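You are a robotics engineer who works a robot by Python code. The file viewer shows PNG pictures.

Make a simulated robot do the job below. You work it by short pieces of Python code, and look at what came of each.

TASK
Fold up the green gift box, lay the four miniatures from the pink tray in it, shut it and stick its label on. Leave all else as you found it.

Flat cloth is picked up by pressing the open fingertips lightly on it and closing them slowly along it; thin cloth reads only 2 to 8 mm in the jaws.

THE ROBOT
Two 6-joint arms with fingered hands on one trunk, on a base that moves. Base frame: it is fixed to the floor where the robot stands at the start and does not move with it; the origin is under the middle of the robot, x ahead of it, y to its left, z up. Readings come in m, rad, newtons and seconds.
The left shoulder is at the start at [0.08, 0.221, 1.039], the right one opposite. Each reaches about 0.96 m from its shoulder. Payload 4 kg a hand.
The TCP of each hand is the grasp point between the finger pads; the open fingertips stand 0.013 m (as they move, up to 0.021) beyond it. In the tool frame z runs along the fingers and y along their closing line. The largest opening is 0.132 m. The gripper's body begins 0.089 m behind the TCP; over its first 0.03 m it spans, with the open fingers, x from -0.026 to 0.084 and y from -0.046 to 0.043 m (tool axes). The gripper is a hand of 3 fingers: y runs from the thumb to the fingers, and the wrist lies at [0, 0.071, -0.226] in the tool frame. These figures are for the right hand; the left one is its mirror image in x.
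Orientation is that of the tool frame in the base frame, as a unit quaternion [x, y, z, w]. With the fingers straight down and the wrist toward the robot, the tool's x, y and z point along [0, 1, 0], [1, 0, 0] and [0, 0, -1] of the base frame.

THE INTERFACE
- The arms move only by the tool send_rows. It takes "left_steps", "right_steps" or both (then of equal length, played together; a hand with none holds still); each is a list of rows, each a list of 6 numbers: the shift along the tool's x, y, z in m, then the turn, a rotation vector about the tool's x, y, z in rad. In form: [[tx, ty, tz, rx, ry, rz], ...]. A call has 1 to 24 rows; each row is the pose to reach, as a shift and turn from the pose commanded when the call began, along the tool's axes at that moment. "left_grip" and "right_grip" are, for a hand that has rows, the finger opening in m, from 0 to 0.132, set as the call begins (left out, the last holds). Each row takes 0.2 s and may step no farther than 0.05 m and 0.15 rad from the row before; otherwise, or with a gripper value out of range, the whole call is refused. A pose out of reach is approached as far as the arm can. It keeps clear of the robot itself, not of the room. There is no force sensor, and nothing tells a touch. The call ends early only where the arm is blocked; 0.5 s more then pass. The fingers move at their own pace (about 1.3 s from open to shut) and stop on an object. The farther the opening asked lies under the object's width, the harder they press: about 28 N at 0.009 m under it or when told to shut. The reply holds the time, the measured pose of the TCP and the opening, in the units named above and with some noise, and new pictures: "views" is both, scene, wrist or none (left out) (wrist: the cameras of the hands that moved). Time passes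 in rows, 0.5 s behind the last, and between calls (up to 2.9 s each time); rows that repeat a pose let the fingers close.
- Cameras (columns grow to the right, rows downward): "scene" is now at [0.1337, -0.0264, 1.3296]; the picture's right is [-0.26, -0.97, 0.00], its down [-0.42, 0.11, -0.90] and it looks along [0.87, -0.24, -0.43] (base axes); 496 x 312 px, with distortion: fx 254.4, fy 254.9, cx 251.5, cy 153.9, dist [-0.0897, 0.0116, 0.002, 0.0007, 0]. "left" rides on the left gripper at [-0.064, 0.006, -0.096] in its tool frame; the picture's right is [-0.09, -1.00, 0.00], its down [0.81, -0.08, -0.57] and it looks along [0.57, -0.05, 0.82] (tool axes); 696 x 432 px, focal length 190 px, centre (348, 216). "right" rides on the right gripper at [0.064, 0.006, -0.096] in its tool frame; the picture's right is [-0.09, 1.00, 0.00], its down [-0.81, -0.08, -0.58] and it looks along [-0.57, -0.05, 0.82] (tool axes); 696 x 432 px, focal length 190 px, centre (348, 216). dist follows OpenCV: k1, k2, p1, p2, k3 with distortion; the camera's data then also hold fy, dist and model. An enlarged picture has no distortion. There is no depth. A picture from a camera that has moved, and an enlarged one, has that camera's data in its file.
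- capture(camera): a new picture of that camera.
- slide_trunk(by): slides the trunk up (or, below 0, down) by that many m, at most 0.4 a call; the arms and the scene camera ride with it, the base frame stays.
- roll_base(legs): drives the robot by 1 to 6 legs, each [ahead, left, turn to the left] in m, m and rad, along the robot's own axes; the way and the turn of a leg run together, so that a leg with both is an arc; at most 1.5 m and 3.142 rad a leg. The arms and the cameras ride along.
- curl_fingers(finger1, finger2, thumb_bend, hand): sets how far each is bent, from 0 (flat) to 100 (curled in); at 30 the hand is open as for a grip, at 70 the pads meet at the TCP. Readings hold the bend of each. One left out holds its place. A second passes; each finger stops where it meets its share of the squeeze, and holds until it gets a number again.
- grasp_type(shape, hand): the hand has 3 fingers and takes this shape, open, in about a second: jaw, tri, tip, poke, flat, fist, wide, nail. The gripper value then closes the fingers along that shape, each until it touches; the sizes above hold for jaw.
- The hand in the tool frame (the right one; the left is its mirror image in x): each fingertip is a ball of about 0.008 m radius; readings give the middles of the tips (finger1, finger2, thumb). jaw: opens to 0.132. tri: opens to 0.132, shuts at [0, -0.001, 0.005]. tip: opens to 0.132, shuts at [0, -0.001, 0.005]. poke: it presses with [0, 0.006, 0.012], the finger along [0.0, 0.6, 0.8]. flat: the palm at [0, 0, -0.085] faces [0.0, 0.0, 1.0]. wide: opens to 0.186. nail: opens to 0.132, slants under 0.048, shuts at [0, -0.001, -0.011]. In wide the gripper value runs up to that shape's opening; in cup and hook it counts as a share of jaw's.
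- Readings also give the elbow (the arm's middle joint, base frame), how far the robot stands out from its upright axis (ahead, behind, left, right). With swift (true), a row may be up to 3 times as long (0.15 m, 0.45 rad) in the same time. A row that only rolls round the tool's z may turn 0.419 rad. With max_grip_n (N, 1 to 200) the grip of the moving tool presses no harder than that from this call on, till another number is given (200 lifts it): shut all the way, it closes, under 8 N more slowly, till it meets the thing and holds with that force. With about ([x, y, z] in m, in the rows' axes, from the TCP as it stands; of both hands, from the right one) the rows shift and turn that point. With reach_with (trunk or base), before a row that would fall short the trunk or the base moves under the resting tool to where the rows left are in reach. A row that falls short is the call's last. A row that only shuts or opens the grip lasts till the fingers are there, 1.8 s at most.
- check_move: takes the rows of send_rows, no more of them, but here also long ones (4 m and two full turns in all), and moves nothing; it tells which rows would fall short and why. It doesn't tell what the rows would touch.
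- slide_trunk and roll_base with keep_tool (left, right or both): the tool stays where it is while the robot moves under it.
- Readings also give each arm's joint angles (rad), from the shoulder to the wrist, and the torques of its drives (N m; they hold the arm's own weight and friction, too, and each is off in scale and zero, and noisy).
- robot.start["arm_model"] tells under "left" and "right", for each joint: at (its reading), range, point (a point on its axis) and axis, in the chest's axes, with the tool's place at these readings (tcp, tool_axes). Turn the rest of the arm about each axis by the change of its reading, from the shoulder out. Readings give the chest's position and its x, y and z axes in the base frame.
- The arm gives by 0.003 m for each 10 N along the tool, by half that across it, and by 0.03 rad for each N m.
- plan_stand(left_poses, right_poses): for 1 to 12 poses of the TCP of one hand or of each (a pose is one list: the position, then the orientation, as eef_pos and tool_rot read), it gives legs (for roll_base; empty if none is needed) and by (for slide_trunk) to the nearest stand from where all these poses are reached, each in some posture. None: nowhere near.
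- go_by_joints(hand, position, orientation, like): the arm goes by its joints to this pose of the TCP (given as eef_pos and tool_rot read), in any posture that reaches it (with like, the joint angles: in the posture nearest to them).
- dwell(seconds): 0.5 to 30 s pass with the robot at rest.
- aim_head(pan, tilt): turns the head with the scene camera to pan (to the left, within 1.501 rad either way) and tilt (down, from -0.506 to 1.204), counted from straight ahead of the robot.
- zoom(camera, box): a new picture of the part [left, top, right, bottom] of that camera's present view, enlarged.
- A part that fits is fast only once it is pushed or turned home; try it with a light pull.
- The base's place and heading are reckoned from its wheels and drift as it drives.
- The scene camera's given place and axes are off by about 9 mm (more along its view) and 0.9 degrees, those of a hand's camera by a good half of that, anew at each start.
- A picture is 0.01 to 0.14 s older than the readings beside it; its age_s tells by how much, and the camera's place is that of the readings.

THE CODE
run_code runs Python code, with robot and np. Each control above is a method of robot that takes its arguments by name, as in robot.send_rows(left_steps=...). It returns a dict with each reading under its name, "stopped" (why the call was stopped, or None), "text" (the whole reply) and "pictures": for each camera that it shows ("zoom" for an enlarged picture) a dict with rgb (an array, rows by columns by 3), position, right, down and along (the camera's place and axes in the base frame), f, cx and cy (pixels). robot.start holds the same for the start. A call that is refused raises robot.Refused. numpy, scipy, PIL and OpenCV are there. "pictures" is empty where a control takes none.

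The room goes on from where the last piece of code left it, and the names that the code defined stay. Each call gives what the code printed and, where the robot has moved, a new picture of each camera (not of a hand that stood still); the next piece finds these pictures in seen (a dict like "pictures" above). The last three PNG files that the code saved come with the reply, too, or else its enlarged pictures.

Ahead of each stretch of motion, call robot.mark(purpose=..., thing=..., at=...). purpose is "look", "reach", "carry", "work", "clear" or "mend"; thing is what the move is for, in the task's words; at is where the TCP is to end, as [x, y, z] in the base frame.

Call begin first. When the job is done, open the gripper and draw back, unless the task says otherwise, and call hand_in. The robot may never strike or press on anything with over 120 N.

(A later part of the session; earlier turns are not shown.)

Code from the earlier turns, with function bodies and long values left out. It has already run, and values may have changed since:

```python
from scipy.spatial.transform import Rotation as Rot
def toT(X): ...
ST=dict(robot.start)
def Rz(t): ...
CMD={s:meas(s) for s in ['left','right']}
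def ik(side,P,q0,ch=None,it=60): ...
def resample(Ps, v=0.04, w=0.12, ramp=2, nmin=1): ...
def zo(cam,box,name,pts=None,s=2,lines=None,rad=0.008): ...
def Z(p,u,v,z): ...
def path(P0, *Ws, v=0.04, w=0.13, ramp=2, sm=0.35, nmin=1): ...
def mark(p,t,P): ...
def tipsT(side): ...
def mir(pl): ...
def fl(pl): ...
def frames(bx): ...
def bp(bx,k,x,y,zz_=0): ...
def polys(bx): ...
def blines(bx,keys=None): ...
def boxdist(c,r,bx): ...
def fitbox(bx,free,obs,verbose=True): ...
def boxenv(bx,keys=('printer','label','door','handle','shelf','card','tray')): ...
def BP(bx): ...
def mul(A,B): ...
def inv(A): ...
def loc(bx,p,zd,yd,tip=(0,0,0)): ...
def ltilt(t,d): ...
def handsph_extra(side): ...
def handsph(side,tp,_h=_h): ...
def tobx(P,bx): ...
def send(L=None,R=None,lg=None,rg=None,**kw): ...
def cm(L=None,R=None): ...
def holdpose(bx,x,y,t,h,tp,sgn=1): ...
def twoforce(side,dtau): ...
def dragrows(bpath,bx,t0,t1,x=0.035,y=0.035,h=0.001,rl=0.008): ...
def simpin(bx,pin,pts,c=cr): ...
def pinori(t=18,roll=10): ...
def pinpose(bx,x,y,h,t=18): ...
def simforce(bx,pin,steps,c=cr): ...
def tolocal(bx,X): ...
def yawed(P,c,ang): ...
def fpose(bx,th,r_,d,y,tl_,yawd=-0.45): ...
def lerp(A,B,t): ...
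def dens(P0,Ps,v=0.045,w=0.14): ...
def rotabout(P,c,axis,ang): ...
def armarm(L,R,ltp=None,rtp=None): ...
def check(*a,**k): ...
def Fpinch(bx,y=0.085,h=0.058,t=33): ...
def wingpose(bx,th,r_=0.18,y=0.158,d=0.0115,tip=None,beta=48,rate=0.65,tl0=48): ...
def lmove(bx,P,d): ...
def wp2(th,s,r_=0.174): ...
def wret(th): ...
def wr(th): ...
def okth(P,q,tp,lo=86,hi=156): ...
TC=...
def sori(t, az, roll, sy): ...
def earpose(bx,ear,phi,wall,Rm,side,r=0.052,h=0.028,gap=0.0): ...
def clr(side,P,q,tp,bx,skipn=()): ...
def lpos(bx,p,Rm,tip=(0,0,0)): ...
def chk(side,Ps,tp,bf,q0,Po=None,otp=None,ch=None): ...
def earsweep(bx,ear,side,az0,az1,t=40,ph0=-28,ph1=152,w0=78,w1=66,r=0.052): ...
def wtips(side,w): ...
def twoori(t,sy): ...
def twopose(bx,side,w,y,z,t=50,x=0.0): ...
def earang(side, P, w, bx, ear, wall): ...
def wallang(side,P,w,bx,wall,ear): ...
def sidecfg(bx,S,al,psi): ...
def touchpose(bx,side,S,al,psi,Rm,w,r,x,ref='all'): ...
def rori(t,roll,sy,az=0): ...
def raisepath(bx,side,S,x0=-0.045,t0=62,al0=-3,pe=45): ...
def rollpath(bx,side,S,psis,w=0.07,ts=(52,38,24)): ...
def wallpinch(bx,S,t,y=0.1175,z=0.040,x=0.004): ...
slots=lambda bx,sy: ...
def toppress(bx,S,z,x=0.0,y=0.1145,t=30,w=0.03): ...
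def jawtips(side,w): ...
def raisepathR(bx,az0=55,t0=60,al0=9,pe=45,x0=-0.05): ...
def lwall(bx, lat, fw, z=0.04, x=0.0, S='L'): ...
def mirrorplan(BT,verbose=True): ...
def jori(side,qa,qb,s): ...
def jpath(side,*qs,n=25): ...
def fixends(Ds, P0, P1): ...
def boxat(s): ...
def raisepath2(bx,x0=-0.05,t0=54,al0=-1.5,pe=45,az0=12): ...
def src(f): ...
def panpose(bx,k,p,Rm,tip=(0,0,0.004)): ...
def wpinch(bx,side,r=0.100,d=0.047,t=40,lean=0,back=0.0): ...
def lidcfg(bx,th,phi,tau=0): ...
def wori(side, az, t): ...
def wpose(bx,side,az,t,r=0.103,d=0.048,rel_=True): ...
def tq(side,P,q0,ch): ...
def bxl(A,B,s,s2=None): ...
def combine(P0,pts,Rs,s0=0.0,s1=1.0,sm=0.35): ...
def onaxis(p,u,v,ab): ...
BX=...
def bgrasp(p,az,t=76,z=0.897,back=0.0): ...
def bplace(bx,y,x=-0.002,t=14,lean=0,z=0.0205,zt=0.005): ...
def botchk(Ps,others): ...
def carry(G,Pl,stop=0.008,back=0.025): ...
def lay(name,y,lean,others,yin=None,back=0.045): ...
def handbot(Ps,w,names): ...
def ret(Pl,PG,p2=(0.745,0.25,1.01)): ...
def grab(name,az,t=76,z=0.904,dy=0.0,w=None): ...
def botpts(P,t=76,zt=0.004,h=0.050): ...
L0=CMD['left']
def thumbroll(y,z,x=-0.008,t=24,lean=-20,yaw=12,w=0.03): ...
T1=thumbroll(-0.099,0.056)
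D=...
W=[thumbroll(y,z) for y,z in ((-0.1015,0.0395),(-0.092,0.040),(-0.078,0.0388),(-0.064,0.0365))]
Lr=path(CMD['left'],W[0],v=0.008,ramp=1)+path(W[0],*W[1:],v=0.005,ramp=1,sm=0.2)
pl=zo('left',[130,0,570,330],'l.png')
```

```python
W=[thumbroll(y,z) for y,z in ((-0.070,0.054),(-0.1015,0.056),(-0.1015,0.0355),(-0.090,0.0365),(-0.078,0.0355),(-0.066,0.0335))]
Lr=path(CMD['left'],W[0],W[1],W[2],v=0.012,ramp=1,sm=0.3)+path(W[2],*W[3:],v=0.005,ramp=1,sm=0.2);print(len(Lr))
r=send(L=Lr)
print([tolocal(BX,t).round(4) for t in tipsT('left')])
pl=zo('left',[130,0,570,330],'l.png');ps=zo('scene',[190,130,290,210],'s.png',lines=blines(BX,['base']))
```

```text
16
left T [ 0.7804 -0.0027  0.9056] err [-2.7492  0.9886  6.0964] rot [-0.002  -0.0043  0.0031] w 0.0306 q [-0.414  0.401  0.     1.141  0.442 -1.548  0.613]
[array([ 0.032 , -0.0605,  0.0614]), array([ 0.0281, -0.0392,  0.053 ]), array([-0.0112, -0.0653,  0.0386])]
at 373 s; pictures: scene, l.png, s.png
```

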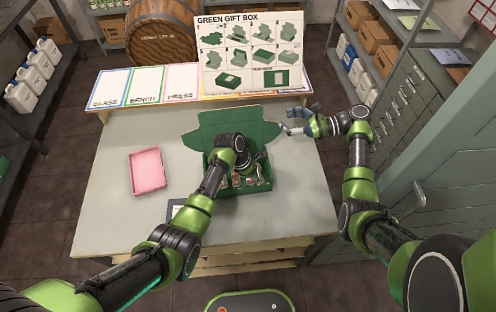

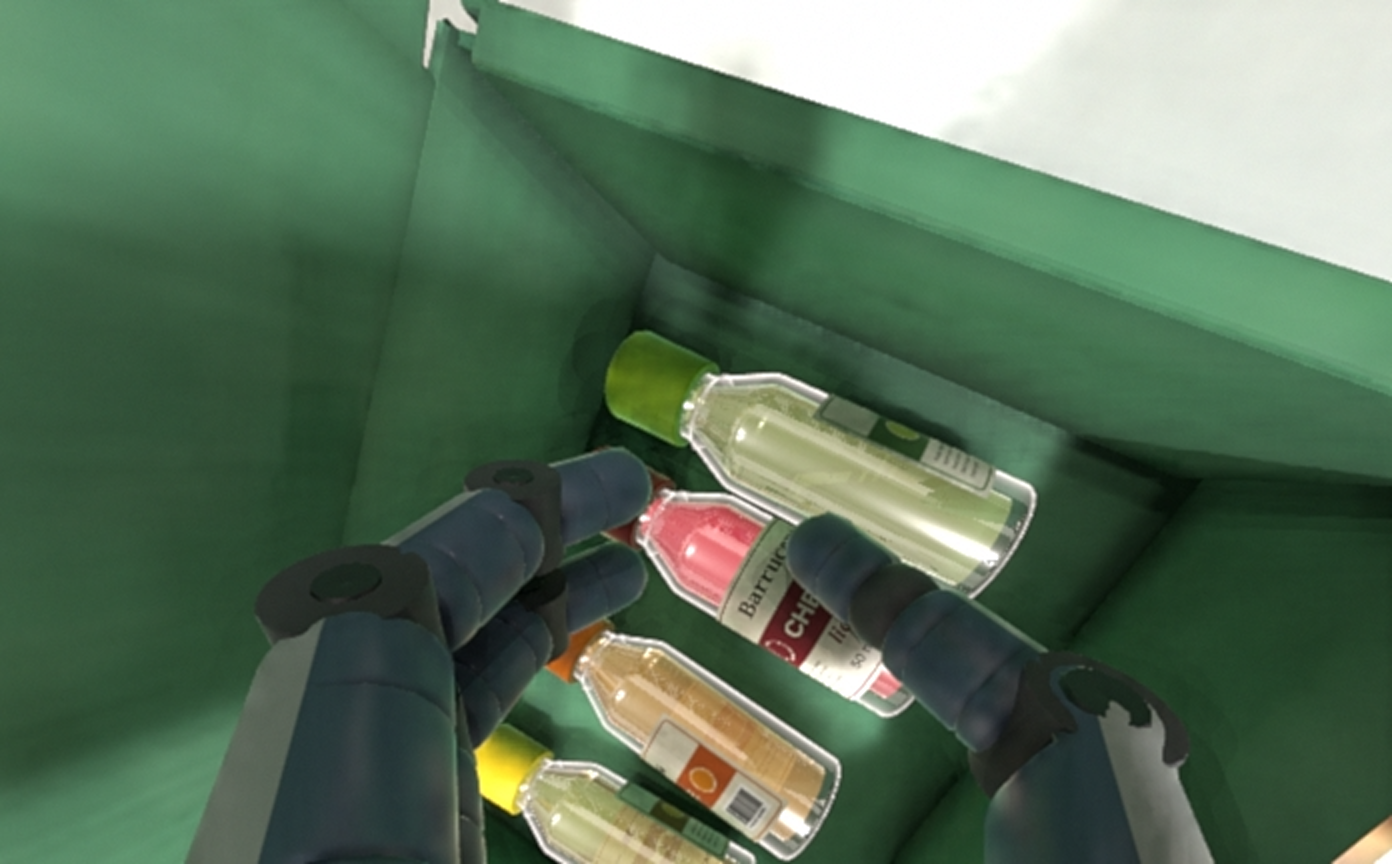

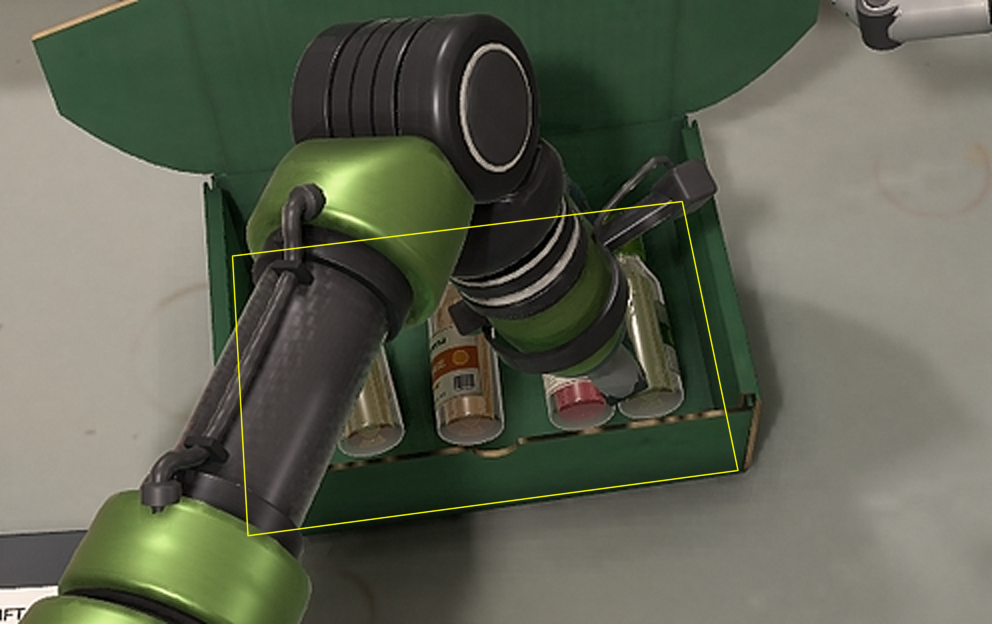

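```python
L0=CMD['left']
SL=lmove(BX,wpose(BX,'left',50,72),(-0.003,0.012,0.050))
ql=np.array(ST['left_joint angles']);q3,e=ik('left',SL,[0.3,0.4,0,1.2,1.2,-1.8,0.1]);print(q3.round(2),e,toT(SL[0]))
D=combine(L0,[lmove(BX,L0,(-0.012,0.0,0.11))[0],lpos(BX,(0.0,0.15,0.215),np.eye(3))[0],SL[0]],[L0[1],SL[1]],0.15,0.9,sm=0.4)
Lr=resample(D,v=0.04,w=0.14,ramp=2);print(len(Lr))
chk('left',Lr,jawtips('left',0.042),BX,ql)
if cm(L=Lr):
    mark('reach','green gift box: left lid wing',SL)
    r=send(L=Lr,lg=0.042,max_grip_n=200)
    pl=zo('left',[230,60,500,330],'l.png',lines=blines(BX,['wL','lid','tuck']));pr=zo('right',[200,90,470,360],'r.png',lines=blines(BX,['wR','lid','tuck']))
    ps=zo('scene',[170,100,300,210],'s.png',lines=blines(BX,['base','wL','wR','lid','tuck']))
```

```text
[ 0.31  0.38  0.    1.25  1.34 -1.87  0.19] 1.4726472857336077e-05 [0.8392 0.2313 1.084 ]
12
n 12 err 0.0000 marg 0.13 q [ 0.31  0.38  0.    1.25  1.34 -1.87  0.19] {'F': (0.017, 0, 19), 'wL': (0.011, 9, 15), 'ARM': (0.064, 2, 29)}
CM: every row is in reach
left T [0.836  0.2326 1.086 ] err [-3.2509  1.3155  2.0001] rot [-0.0016  0.0001  0.0035] w 0.0403 q [ 0.318  0.36   0.     1.292  1.349 -1.871  0.206]
at 377 s; pictures: scene, left, l.png, r.png, s.png
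```

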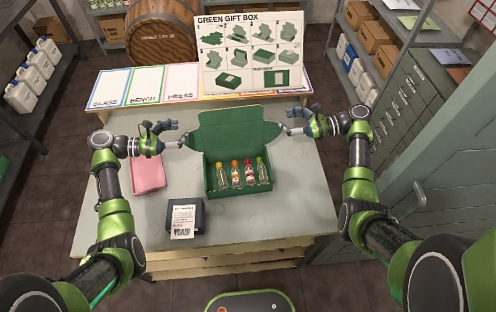

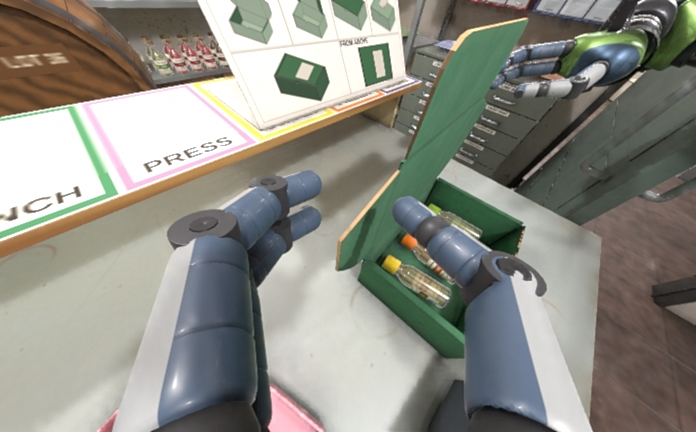

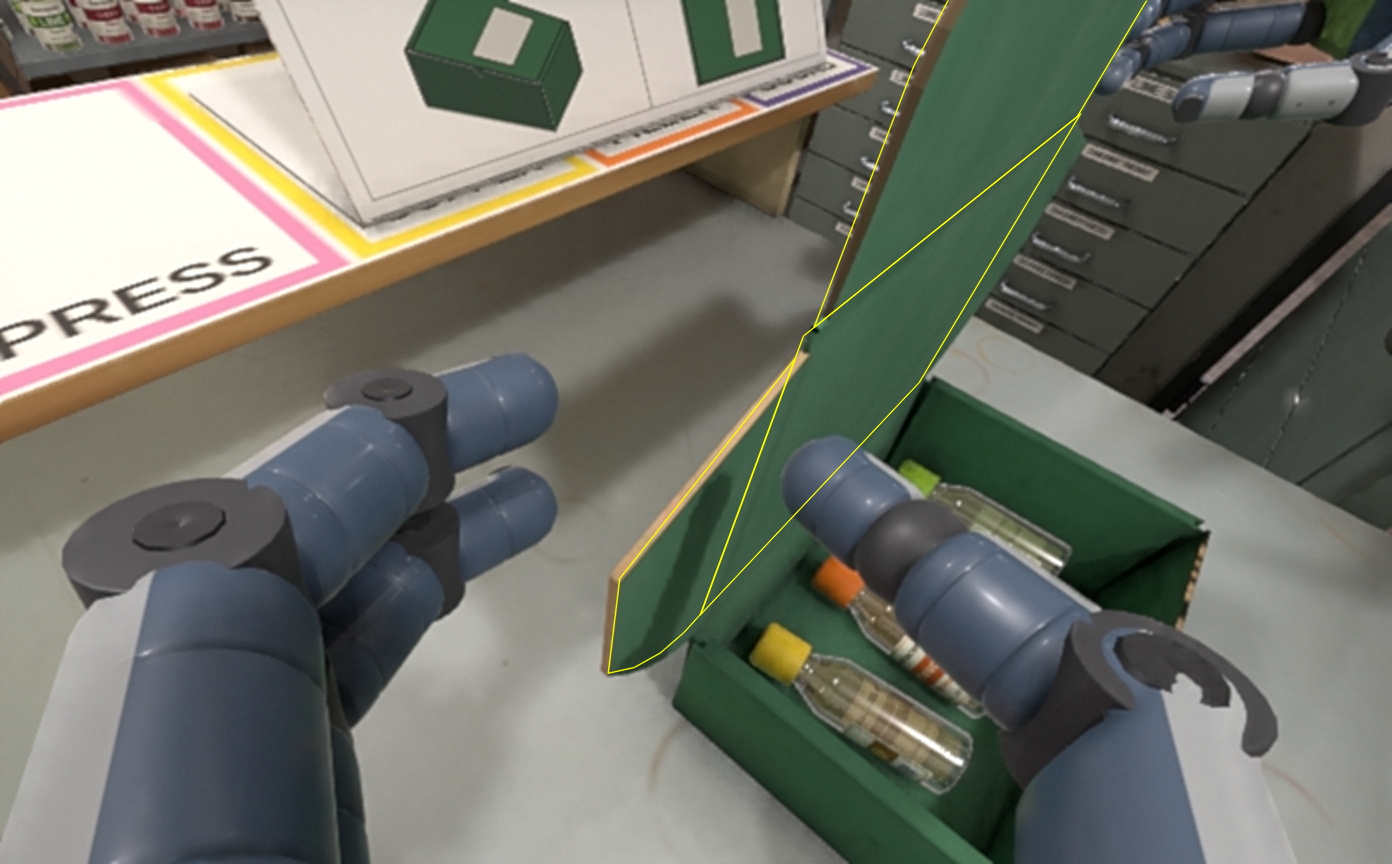

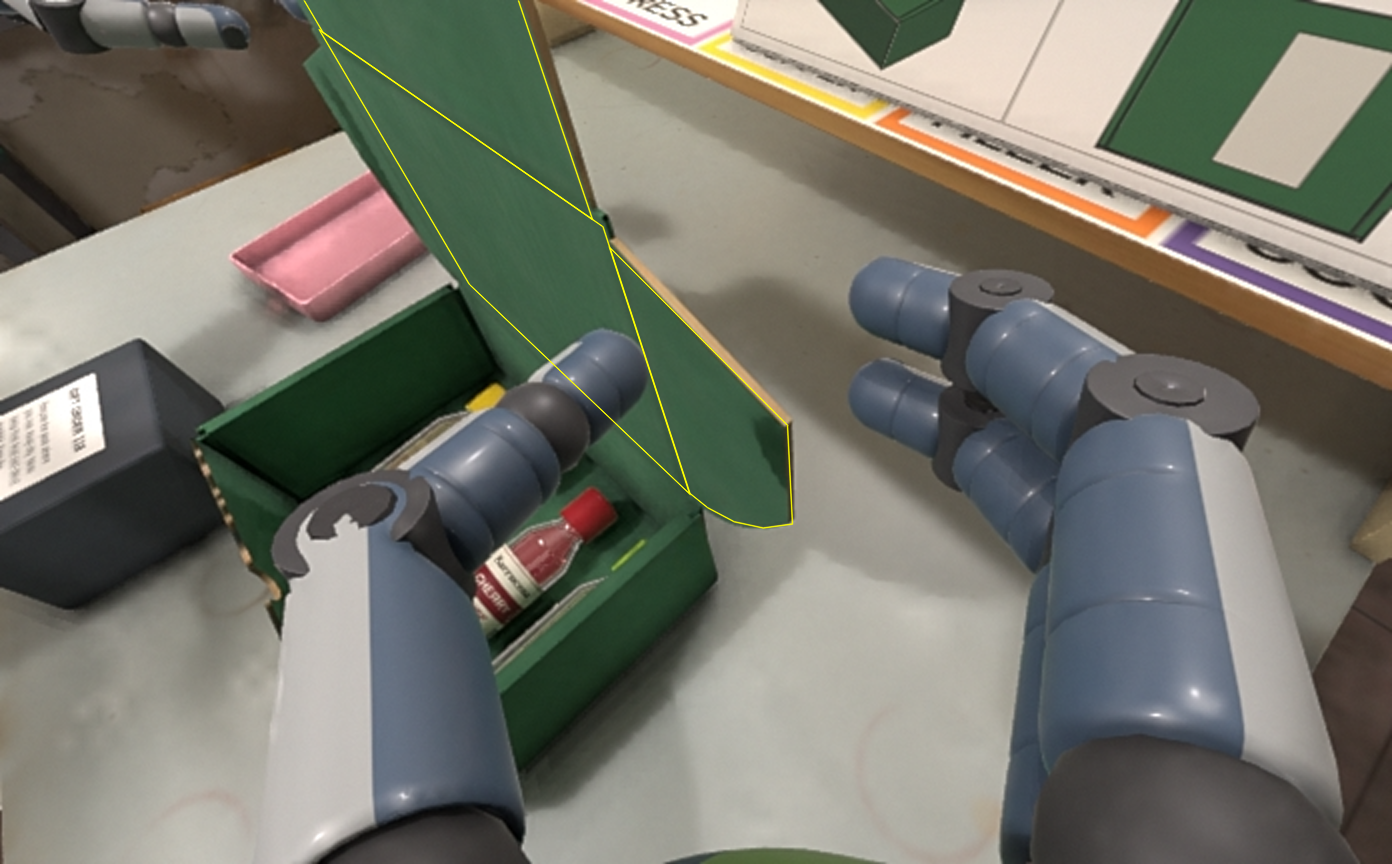

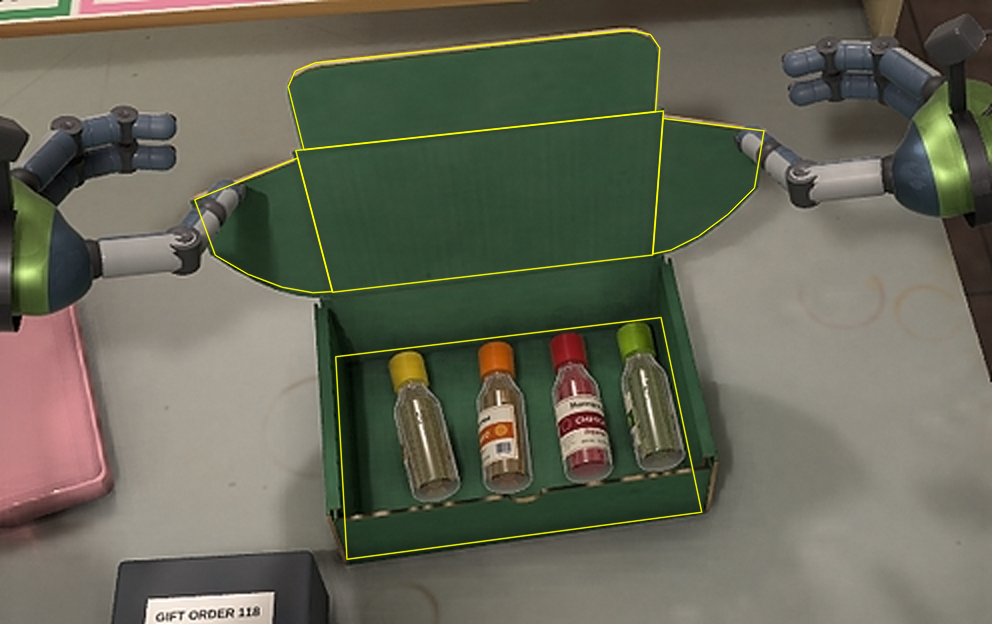

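```python
p1=zo('scene',[238,150,282,190],'s.png')
p2=zo('left',[405,170,535,250],'l.png')
for k,uv in (('yellow',(408,371)),('orange',(497,360)),('red',(569,350)),('green',(635,339))): print(k,tolocal(BX,Z(ps,*uv,BX['z']+0.017)).round(4))
print(tolocal(BX,Z(ps,659,455,BX['z']+0.017)).round(4))
```

```text
yellow [0.0499 0.0683 0.017 ]
orange [0.05   0.0044 0.017 ]
red [ 0.051  -0.0479  0.017 ]
green [ 0.0535 -0.0966  0.017 ]
[-0.042  -0.0976  0.017 ]
at 377 s; pictures: s.png, l.png
```

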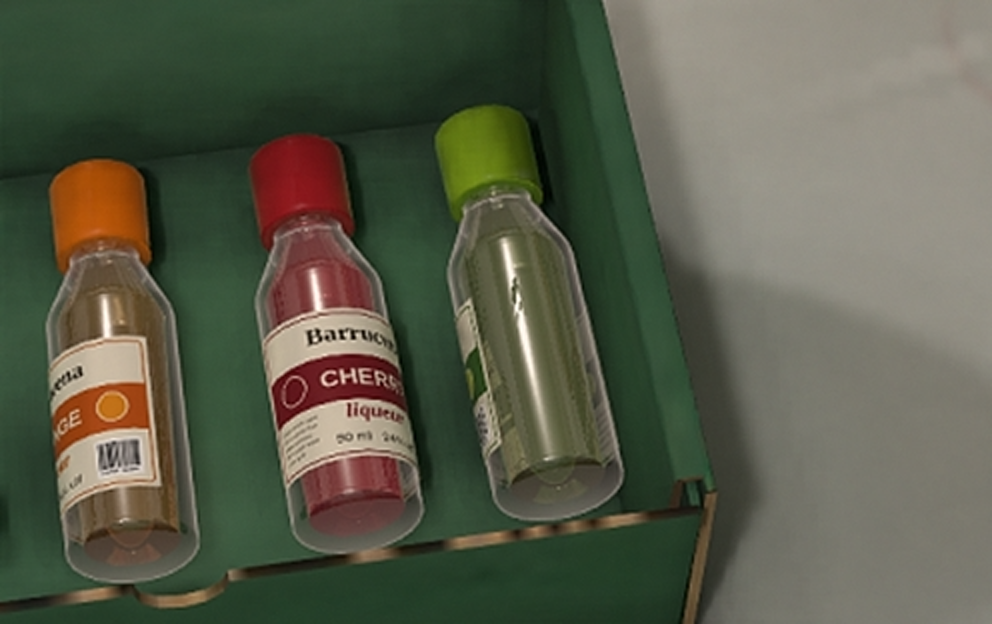

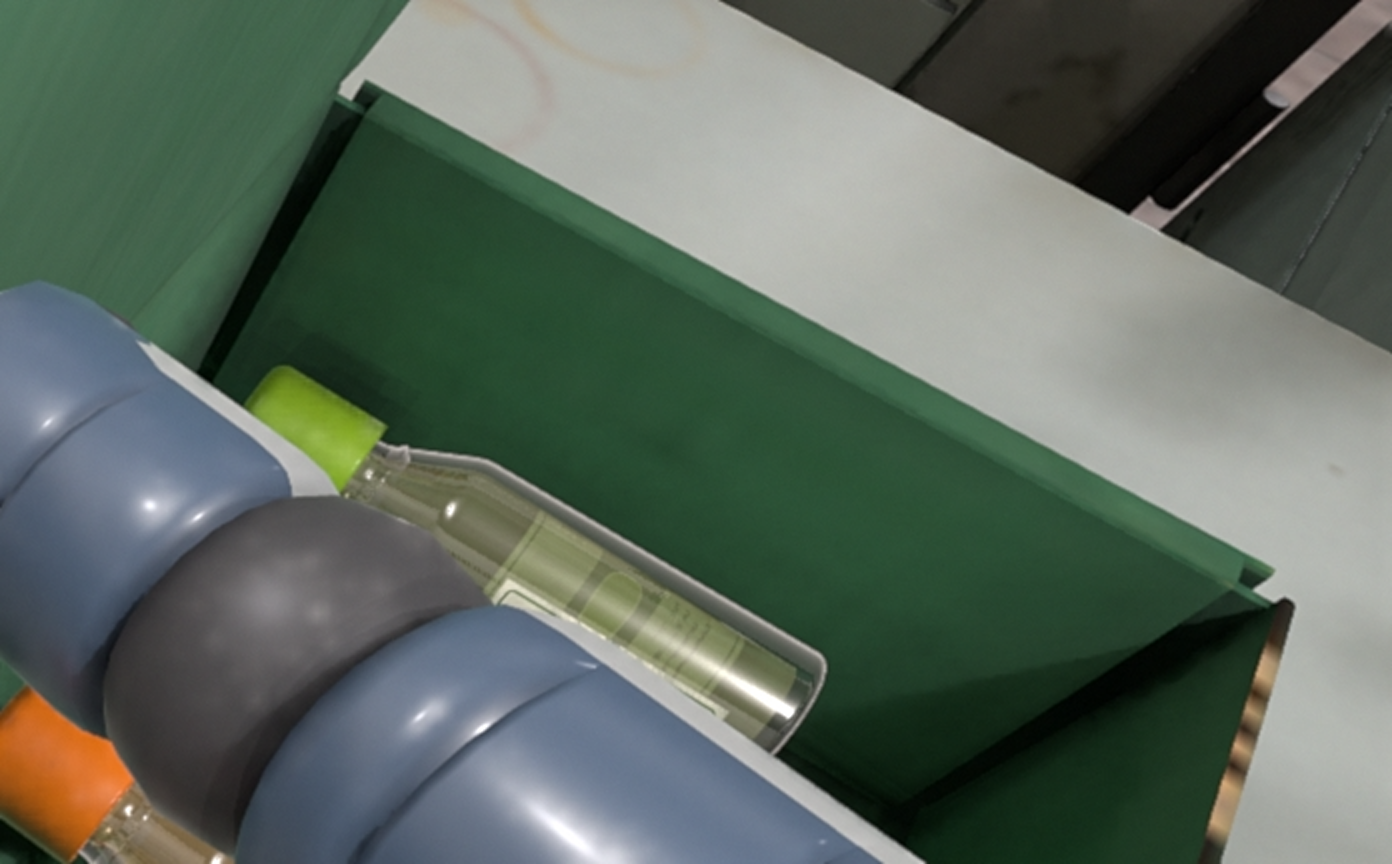

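```python
WL=lmove(BX,wpose(BX,'left',50,70),(0.003,-0.001,-0.002));WR=lmove(BX,wpose(BX,'right',50,70),(0.001,0.001,0.001))
La=path(CMD['left'],WL,v=0.015,ramp=1);Ra=path(CMD['right'],WR,v=0.015,ramp=1)
chk('left',La,jawtips('left',0.042),BX,ST['left_joint angles']);chk('right',Ra,jawtips('right',0.042),BX,ST['right_joint angles'])
if cm(L=La,R=Ra):
    mark('reach','green gift box: lid wings',WL)
    r=send(L=La,R=Ra)
    for s in ('left','right'): print([tolocal(BX,t).round(4) for t in tipsT(s)])
    pl=zo('left',[230,60,500,330],'l.png',lines=blines(BX,['wL']));pr=zo('right',[200,90,470,360],'r.png',lines=blines(BX,['wR']))
```

```text
n 5 err 0.0000 marg 0.15 q [ 0.28  0.4   0.    1.09  1.28 -1.8   0.07] {'wL': (0.009, 4, 23), 'ARM': (0.286, 3, 23)}
n 5 err 0.0000 marg 0.08 q [ 0.28  0.54  0.    0.87  1.24 -1.87 -0.03] {'wR': (0.009, 2, 15), 'ARM': (0.277, 4, 23)}
CM: every row is in reach
left T [0.844  0.221  1.0346] err [-1.7989  2.4483  2.4678] rot [-0.0033 -0.0034  0.0013] w 0.0403 q [ 0.286  0.386  0.     1.122  1.285 -1.808  0.082]
right T [ 0.8612 -0.1059  1.033 ] err [-0.8338 -1.1234 -2.1603] rot [ 0.0061 -0.0026 -0.0058] w 0.0421 q [ 0.283  0.527  0.     0.892  1.248 -1.866 -0.031]
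[array([0.1098, 0.1764, 0.1913]), array([0.1045, 0.1823, 0.1686]), array([0.0626, 0.1408, 0.1788])]
[array([ 0.1118, -0.1752,  0.1901]), array([ 0.1072, -0.1806,  0.1668]), array([ 0.0639, -0.1405,  0.1784])]
at 378 s; pictures: scene, right, left, l.png, r.png
```

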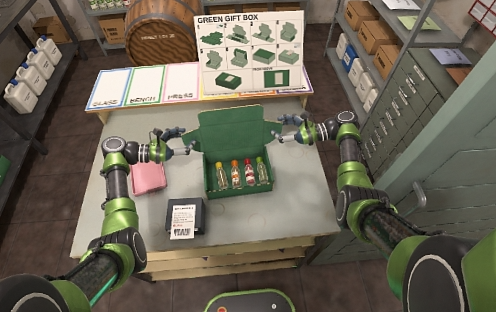

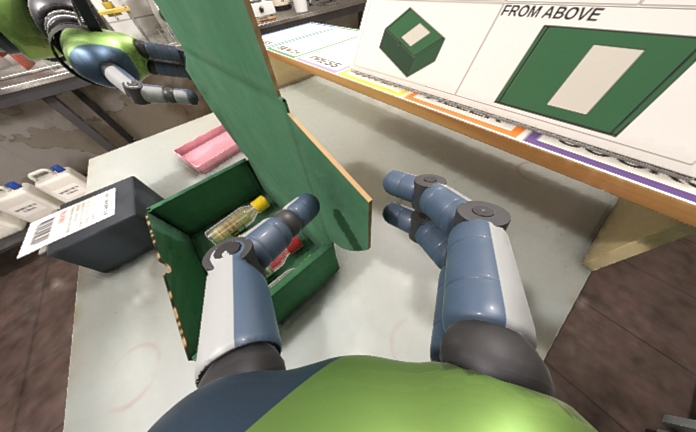

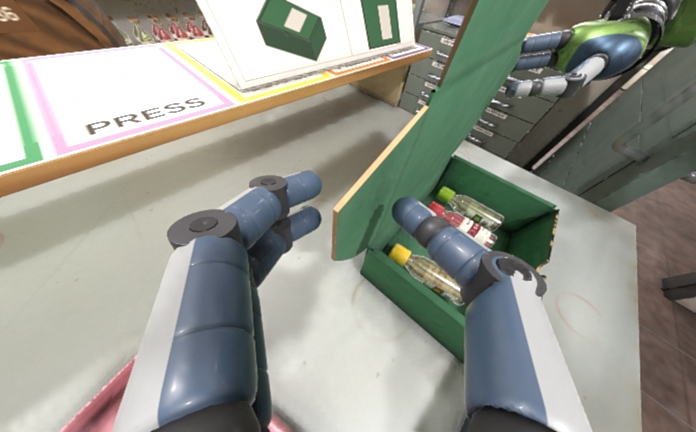

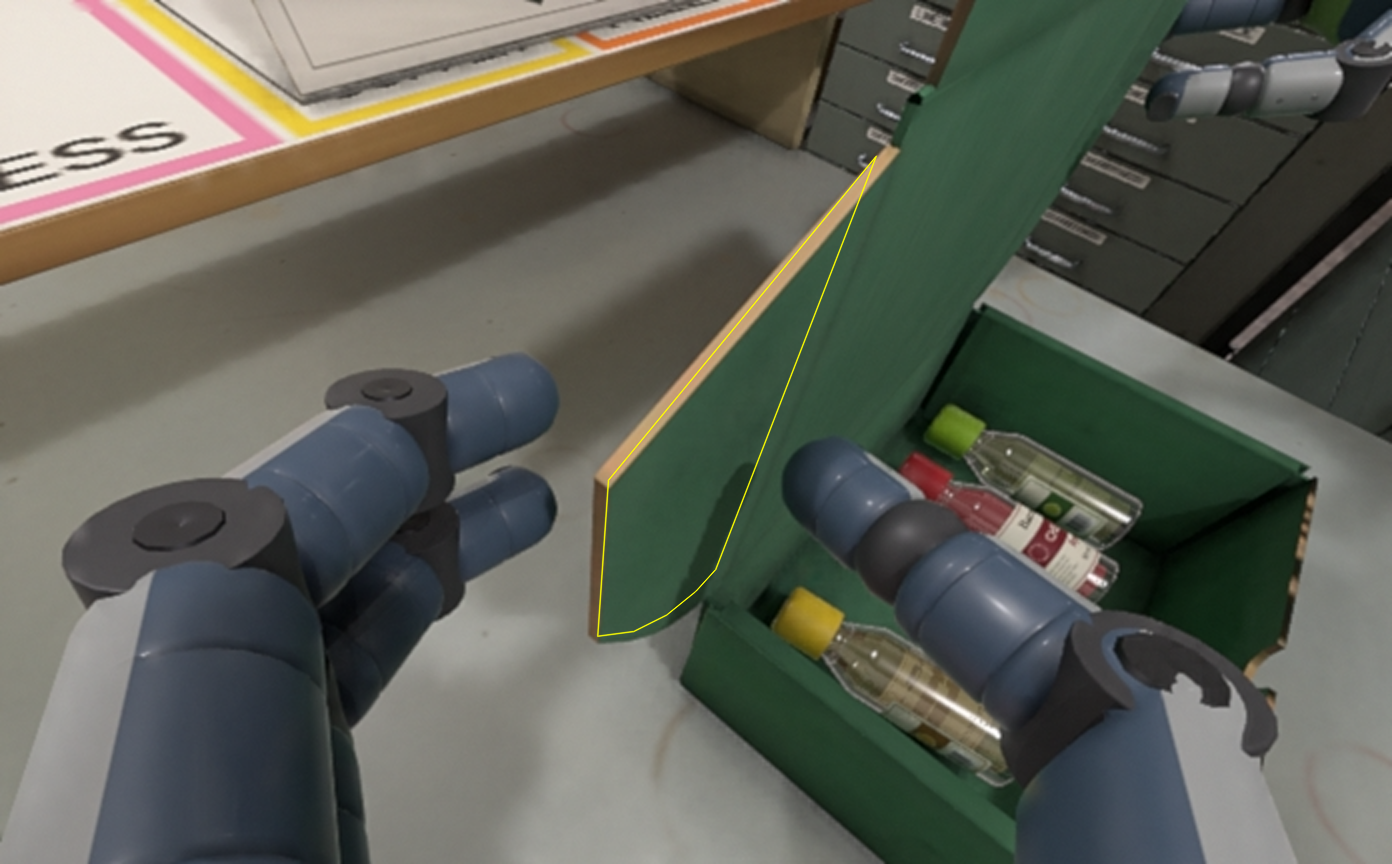

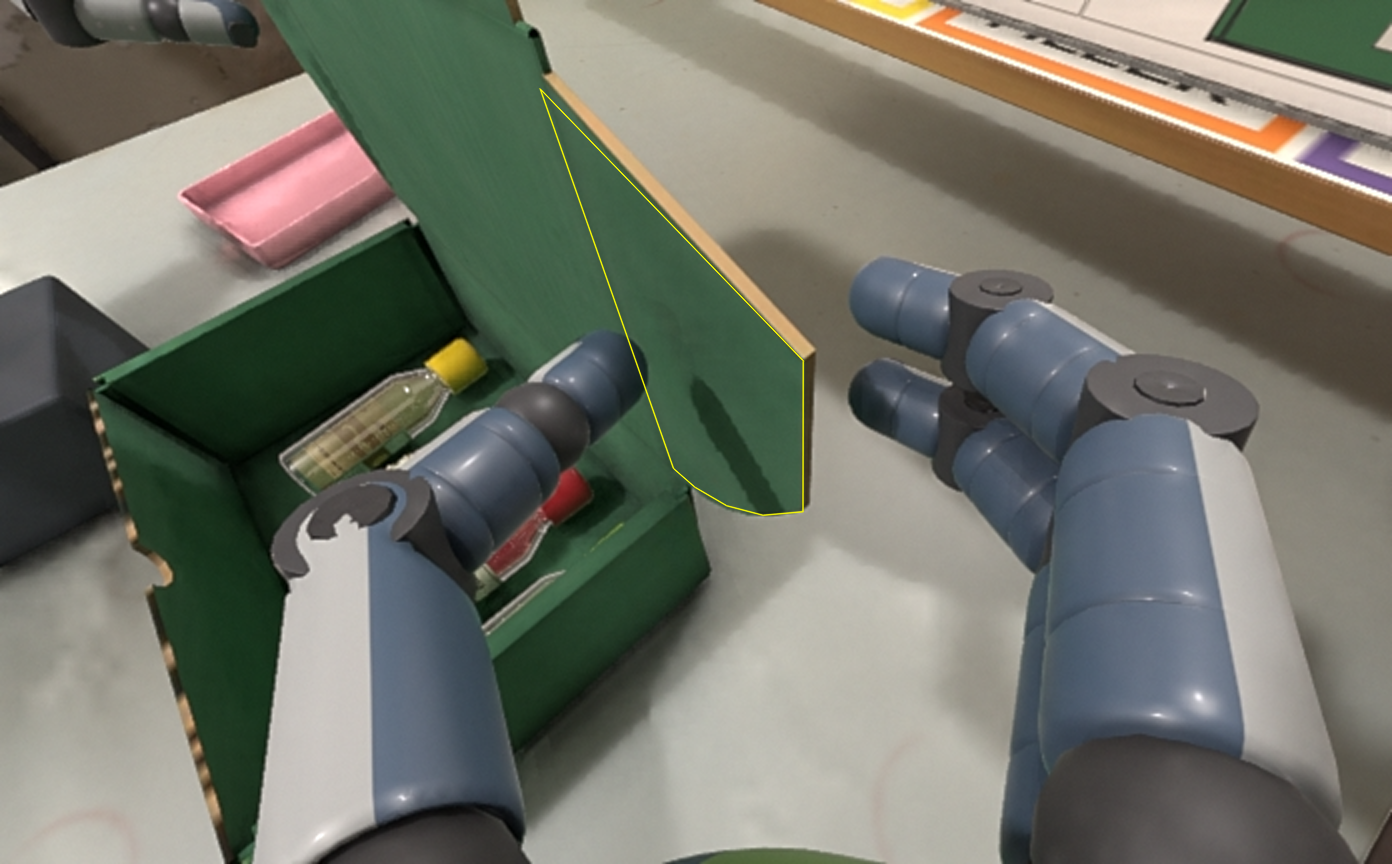

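```python
OFF={'left':np.array([0.003,-0.002,-0.002]),'right':np.array([0.001,0.001,0.002])}
def wp(side,th,phi,az,t,bx=None,dy=0.0,r=0.103,d=0.046):
    bx=bx or BX;return lmove(bx,wpose(lidcfg(bx,th,phi),side,az,t,r=r,d=d),OFF[side]+[0,dy,0])
L1=wp('left',5,0.4,50,70);R1=wp('right',5,0.4,50,70)
mark('reach','green gift box: lid wings',L1)
r=send(L=[lerp(WL,L1,t) for t in (.2,.4,.6,.8,1,1,1,1)],R=[lerp(WR,R1,t) for t in (.2,.4,.6,.8,1,1,1,1)],lg=0.0,rg=0.0,max_grip_n=200)
for s in ('left','right'): print(ST[s+'_bend'],[tolocal(BX,t).round(4) for t in tipsT(s)])
pl=zo('left',[230,60,500,330],'l.png',lines=blines(BX,['wL']));pr=zo('right',[200,90,470,360],'r.png',lines=blines(BX,['wR']))
ps=zo('scene',[170,100,300,210],'s.png',lines=blines(BX,['base','lid']))
```

```text
left T [0.8392 0.2152 1.0344] err [-5.168  -0.2669  2.2769] rot [-0.003  -0.0024 -0.0017] w 0.0033 q [ 0.278  0.377  0.     1.133  1.285 -1.806  0.087]
right T [ 0.8558 -0.1022  1.0349] err [-0.787   0.7871 -1.2231] rot [ 0.0044 -0.0016  0.0065] w 0.0047 q [ 0.279  0.51   0.     0.927  1.25  -1.878 -0.014]
[71.0, 69.0, 73.0] [array([0.0871, 0.1565, 0.1905]), array([0.0841, 0.1656, 0.1686]), array([0.0727, 0.1526, 0.1795])]
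[70.0, 68.0, 75.0] [array([ 0.0906, -0.1572,  0.1913]), array([ 0.0885, -0.1665,  0.1694]), array([ 0.0767, -0.1541,  0.1808])]
at 380 s; pictures: scene, right, left, l.png, r.png, s.png
```

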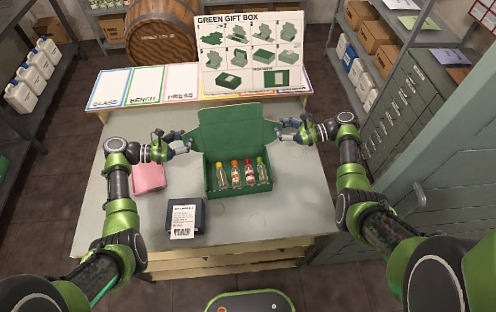

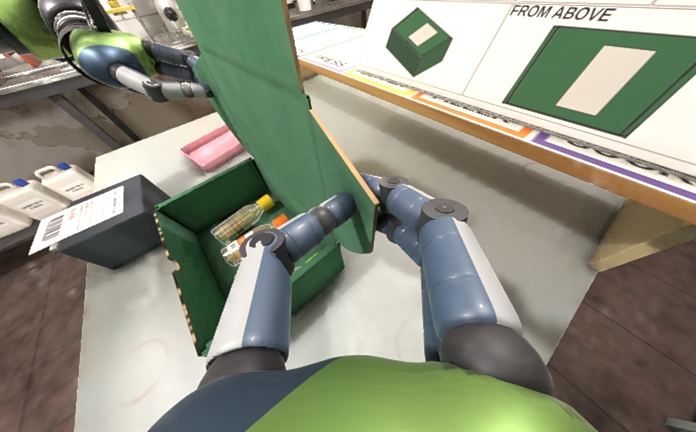

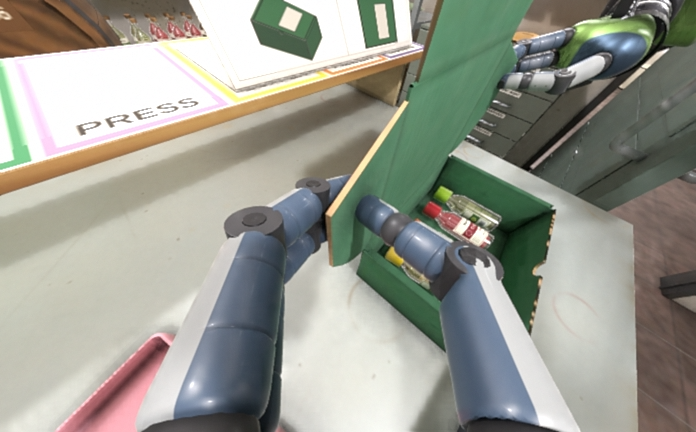

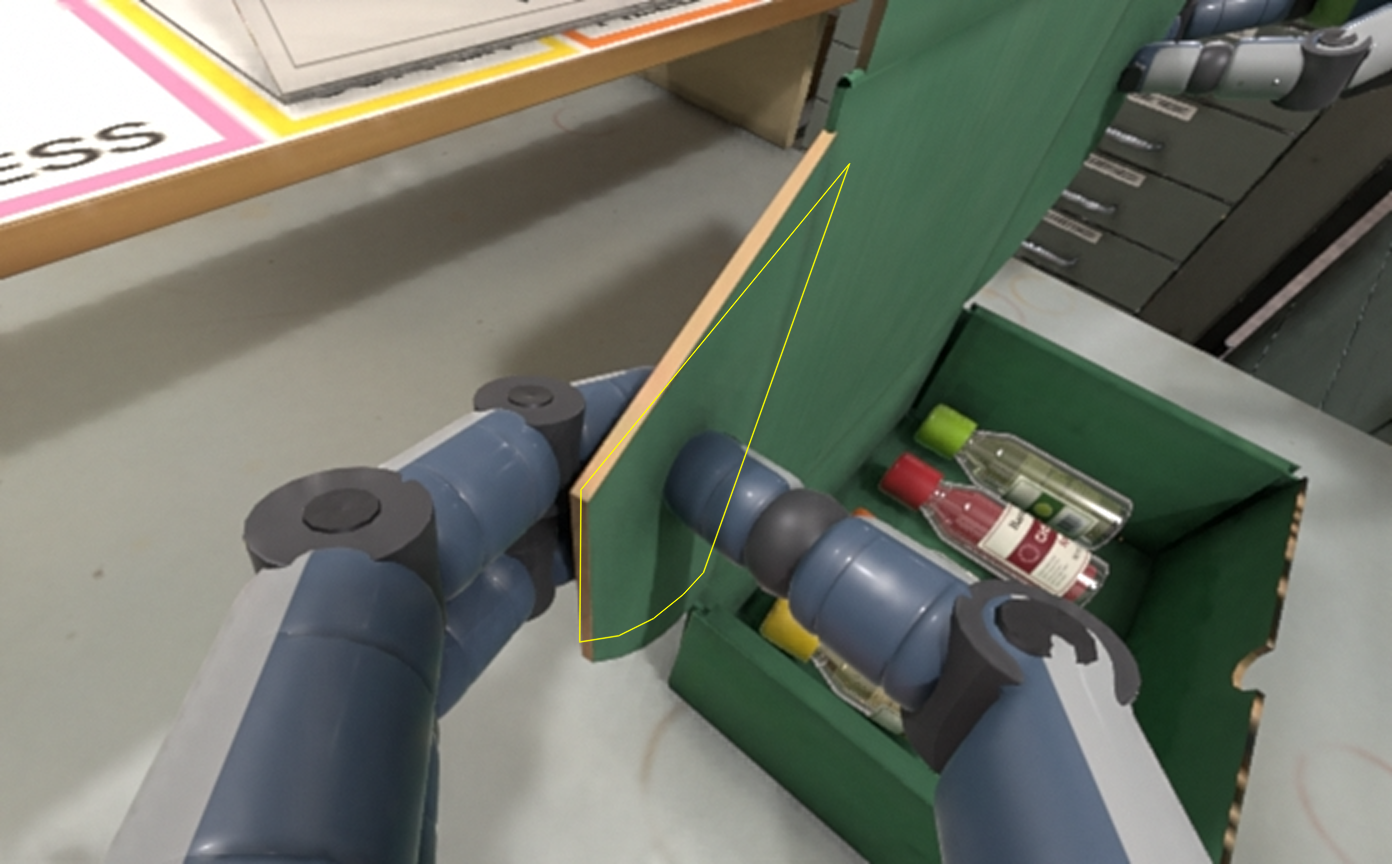

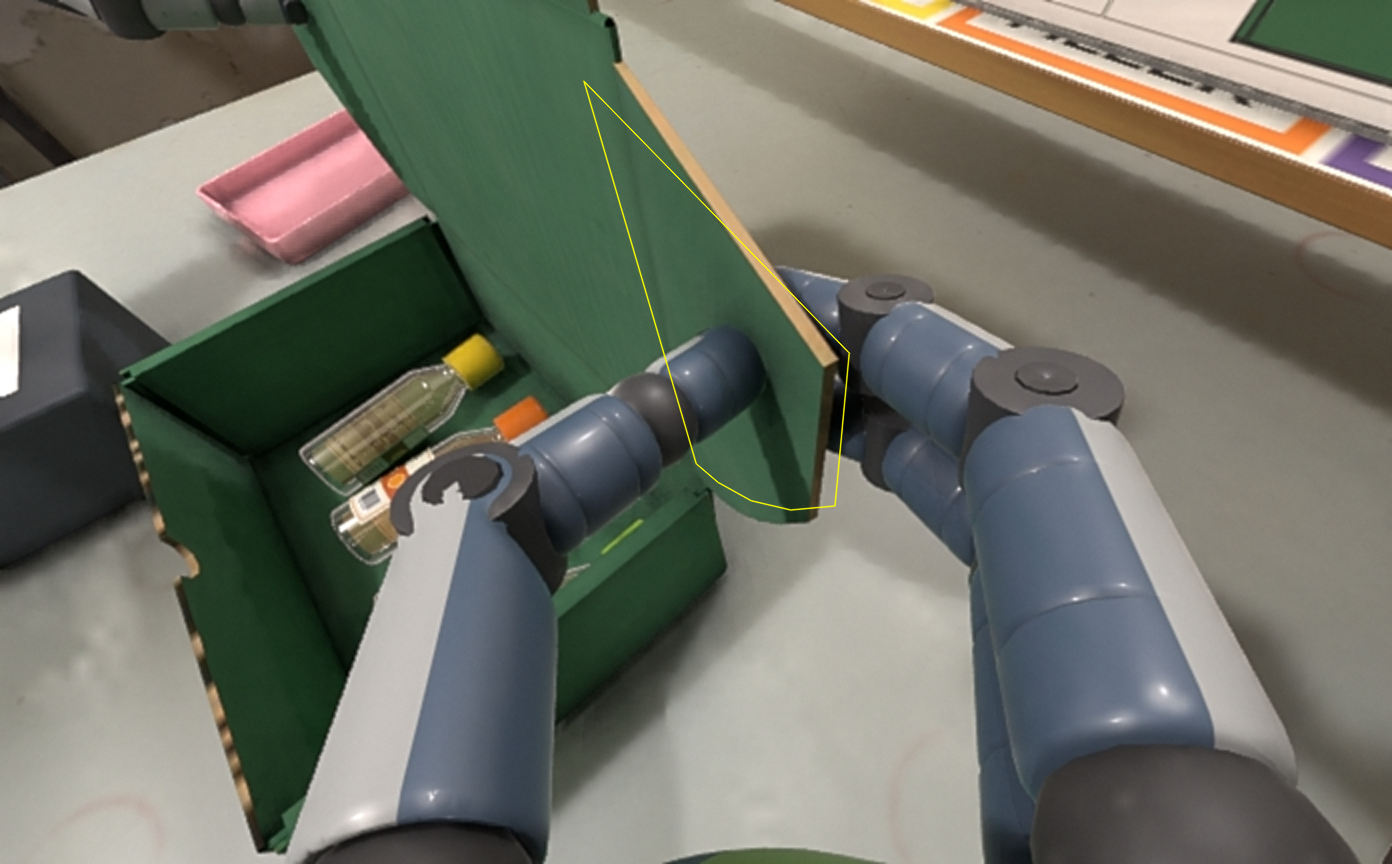

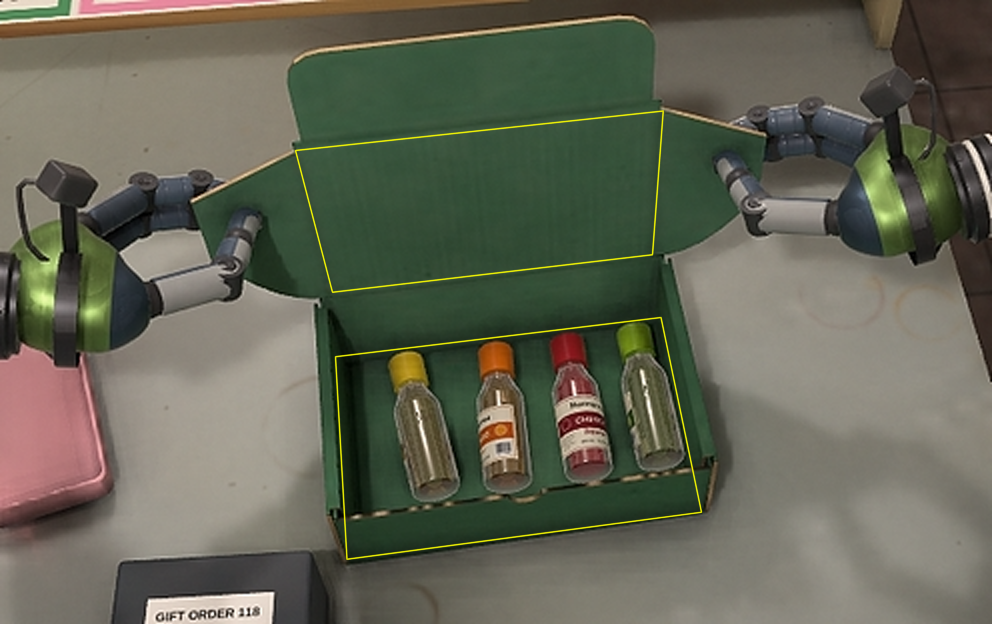

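```python
sch=[(12,49,-0.010),(19,47,-0.021),(26,44,-0.022),(30,42,-0.022)]
Lr=[wp('left',th,0.4,az,70,dy=dy) for th,az,dy in sch];Rr=[wp('right',th,0.4,az,70,dy=dy) for th,az,dy in sch]
chk('right',Rr,TC['right'],dict(BX,z=0),ST['right_joint angles'])
if cm(L=Lr,R=Rr):
    mark('work','green gift box: lid wings',Lr[-1])
    r=send(L=Lr,R=Rr)
    d=Rz(BX['yaw'])@np.array([0,-0.022,0]);B2=dict(BX,a=BX['a']+d[0],b=BX['b']+d[1])
    for s in ('left','right'): print(ST[s+'_bend'],[tolocal(B2,t).round(4) for t in tipsT(s)])
    pl=zo('left',[230,60,500,330],'l.png',lines=blines(lidcfg(B2,30,0),['wL']));pr=zo('right',[200,90,470,360],'r.png',lines=blines(lidcfg(B2,30,0),['wR']))
    ps=zo('scene',[170,100,300,210],'s.png',lines=blines(B2,['base','lid']))
```

```text
n 4 err 0.0000 marg 0.13 q [ 0.31  0.36  0.    1.16  1.29 -1.8   0.11] {'ARM': (0.295, 0, 23)}
CM: every row is in reach
left T [0.8216 0.1877 1.0326] err [-4.5009  0.8579  0.6135] rot [-0.0007  0.002   0.0031] w 0.0037 q [ 0.218  0.204  0.     1.381  1.307 -1.627  0.22 ]
right T [ 0.8373 -0.1231  1.0357] err [-0.5301 -2.9584 -0.2865] rot [ 0.0034  0.0037 -0.0011] w 0.0043 q [ 0.319  0.356  0.     1.169  1.288 -1.806  0.112]
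[71.0, 69.0, 74.0] [array([0.0674, 0.1535, 0.1891]), array([0.0642, 0.1619, 0.1667]), array([0.0547, 0.1478, 0.1791])]
[70.0, 68.0, 74.0] [array([ 0.0713, -0.1569,  0.192 ]), array([ 0.0683, -0.1669,  0.1692]), array([ 0.0586, -0.1532,  0.1818])]
at 382 s; pictures: scene, right, left, l.png, r.png, s.png
```

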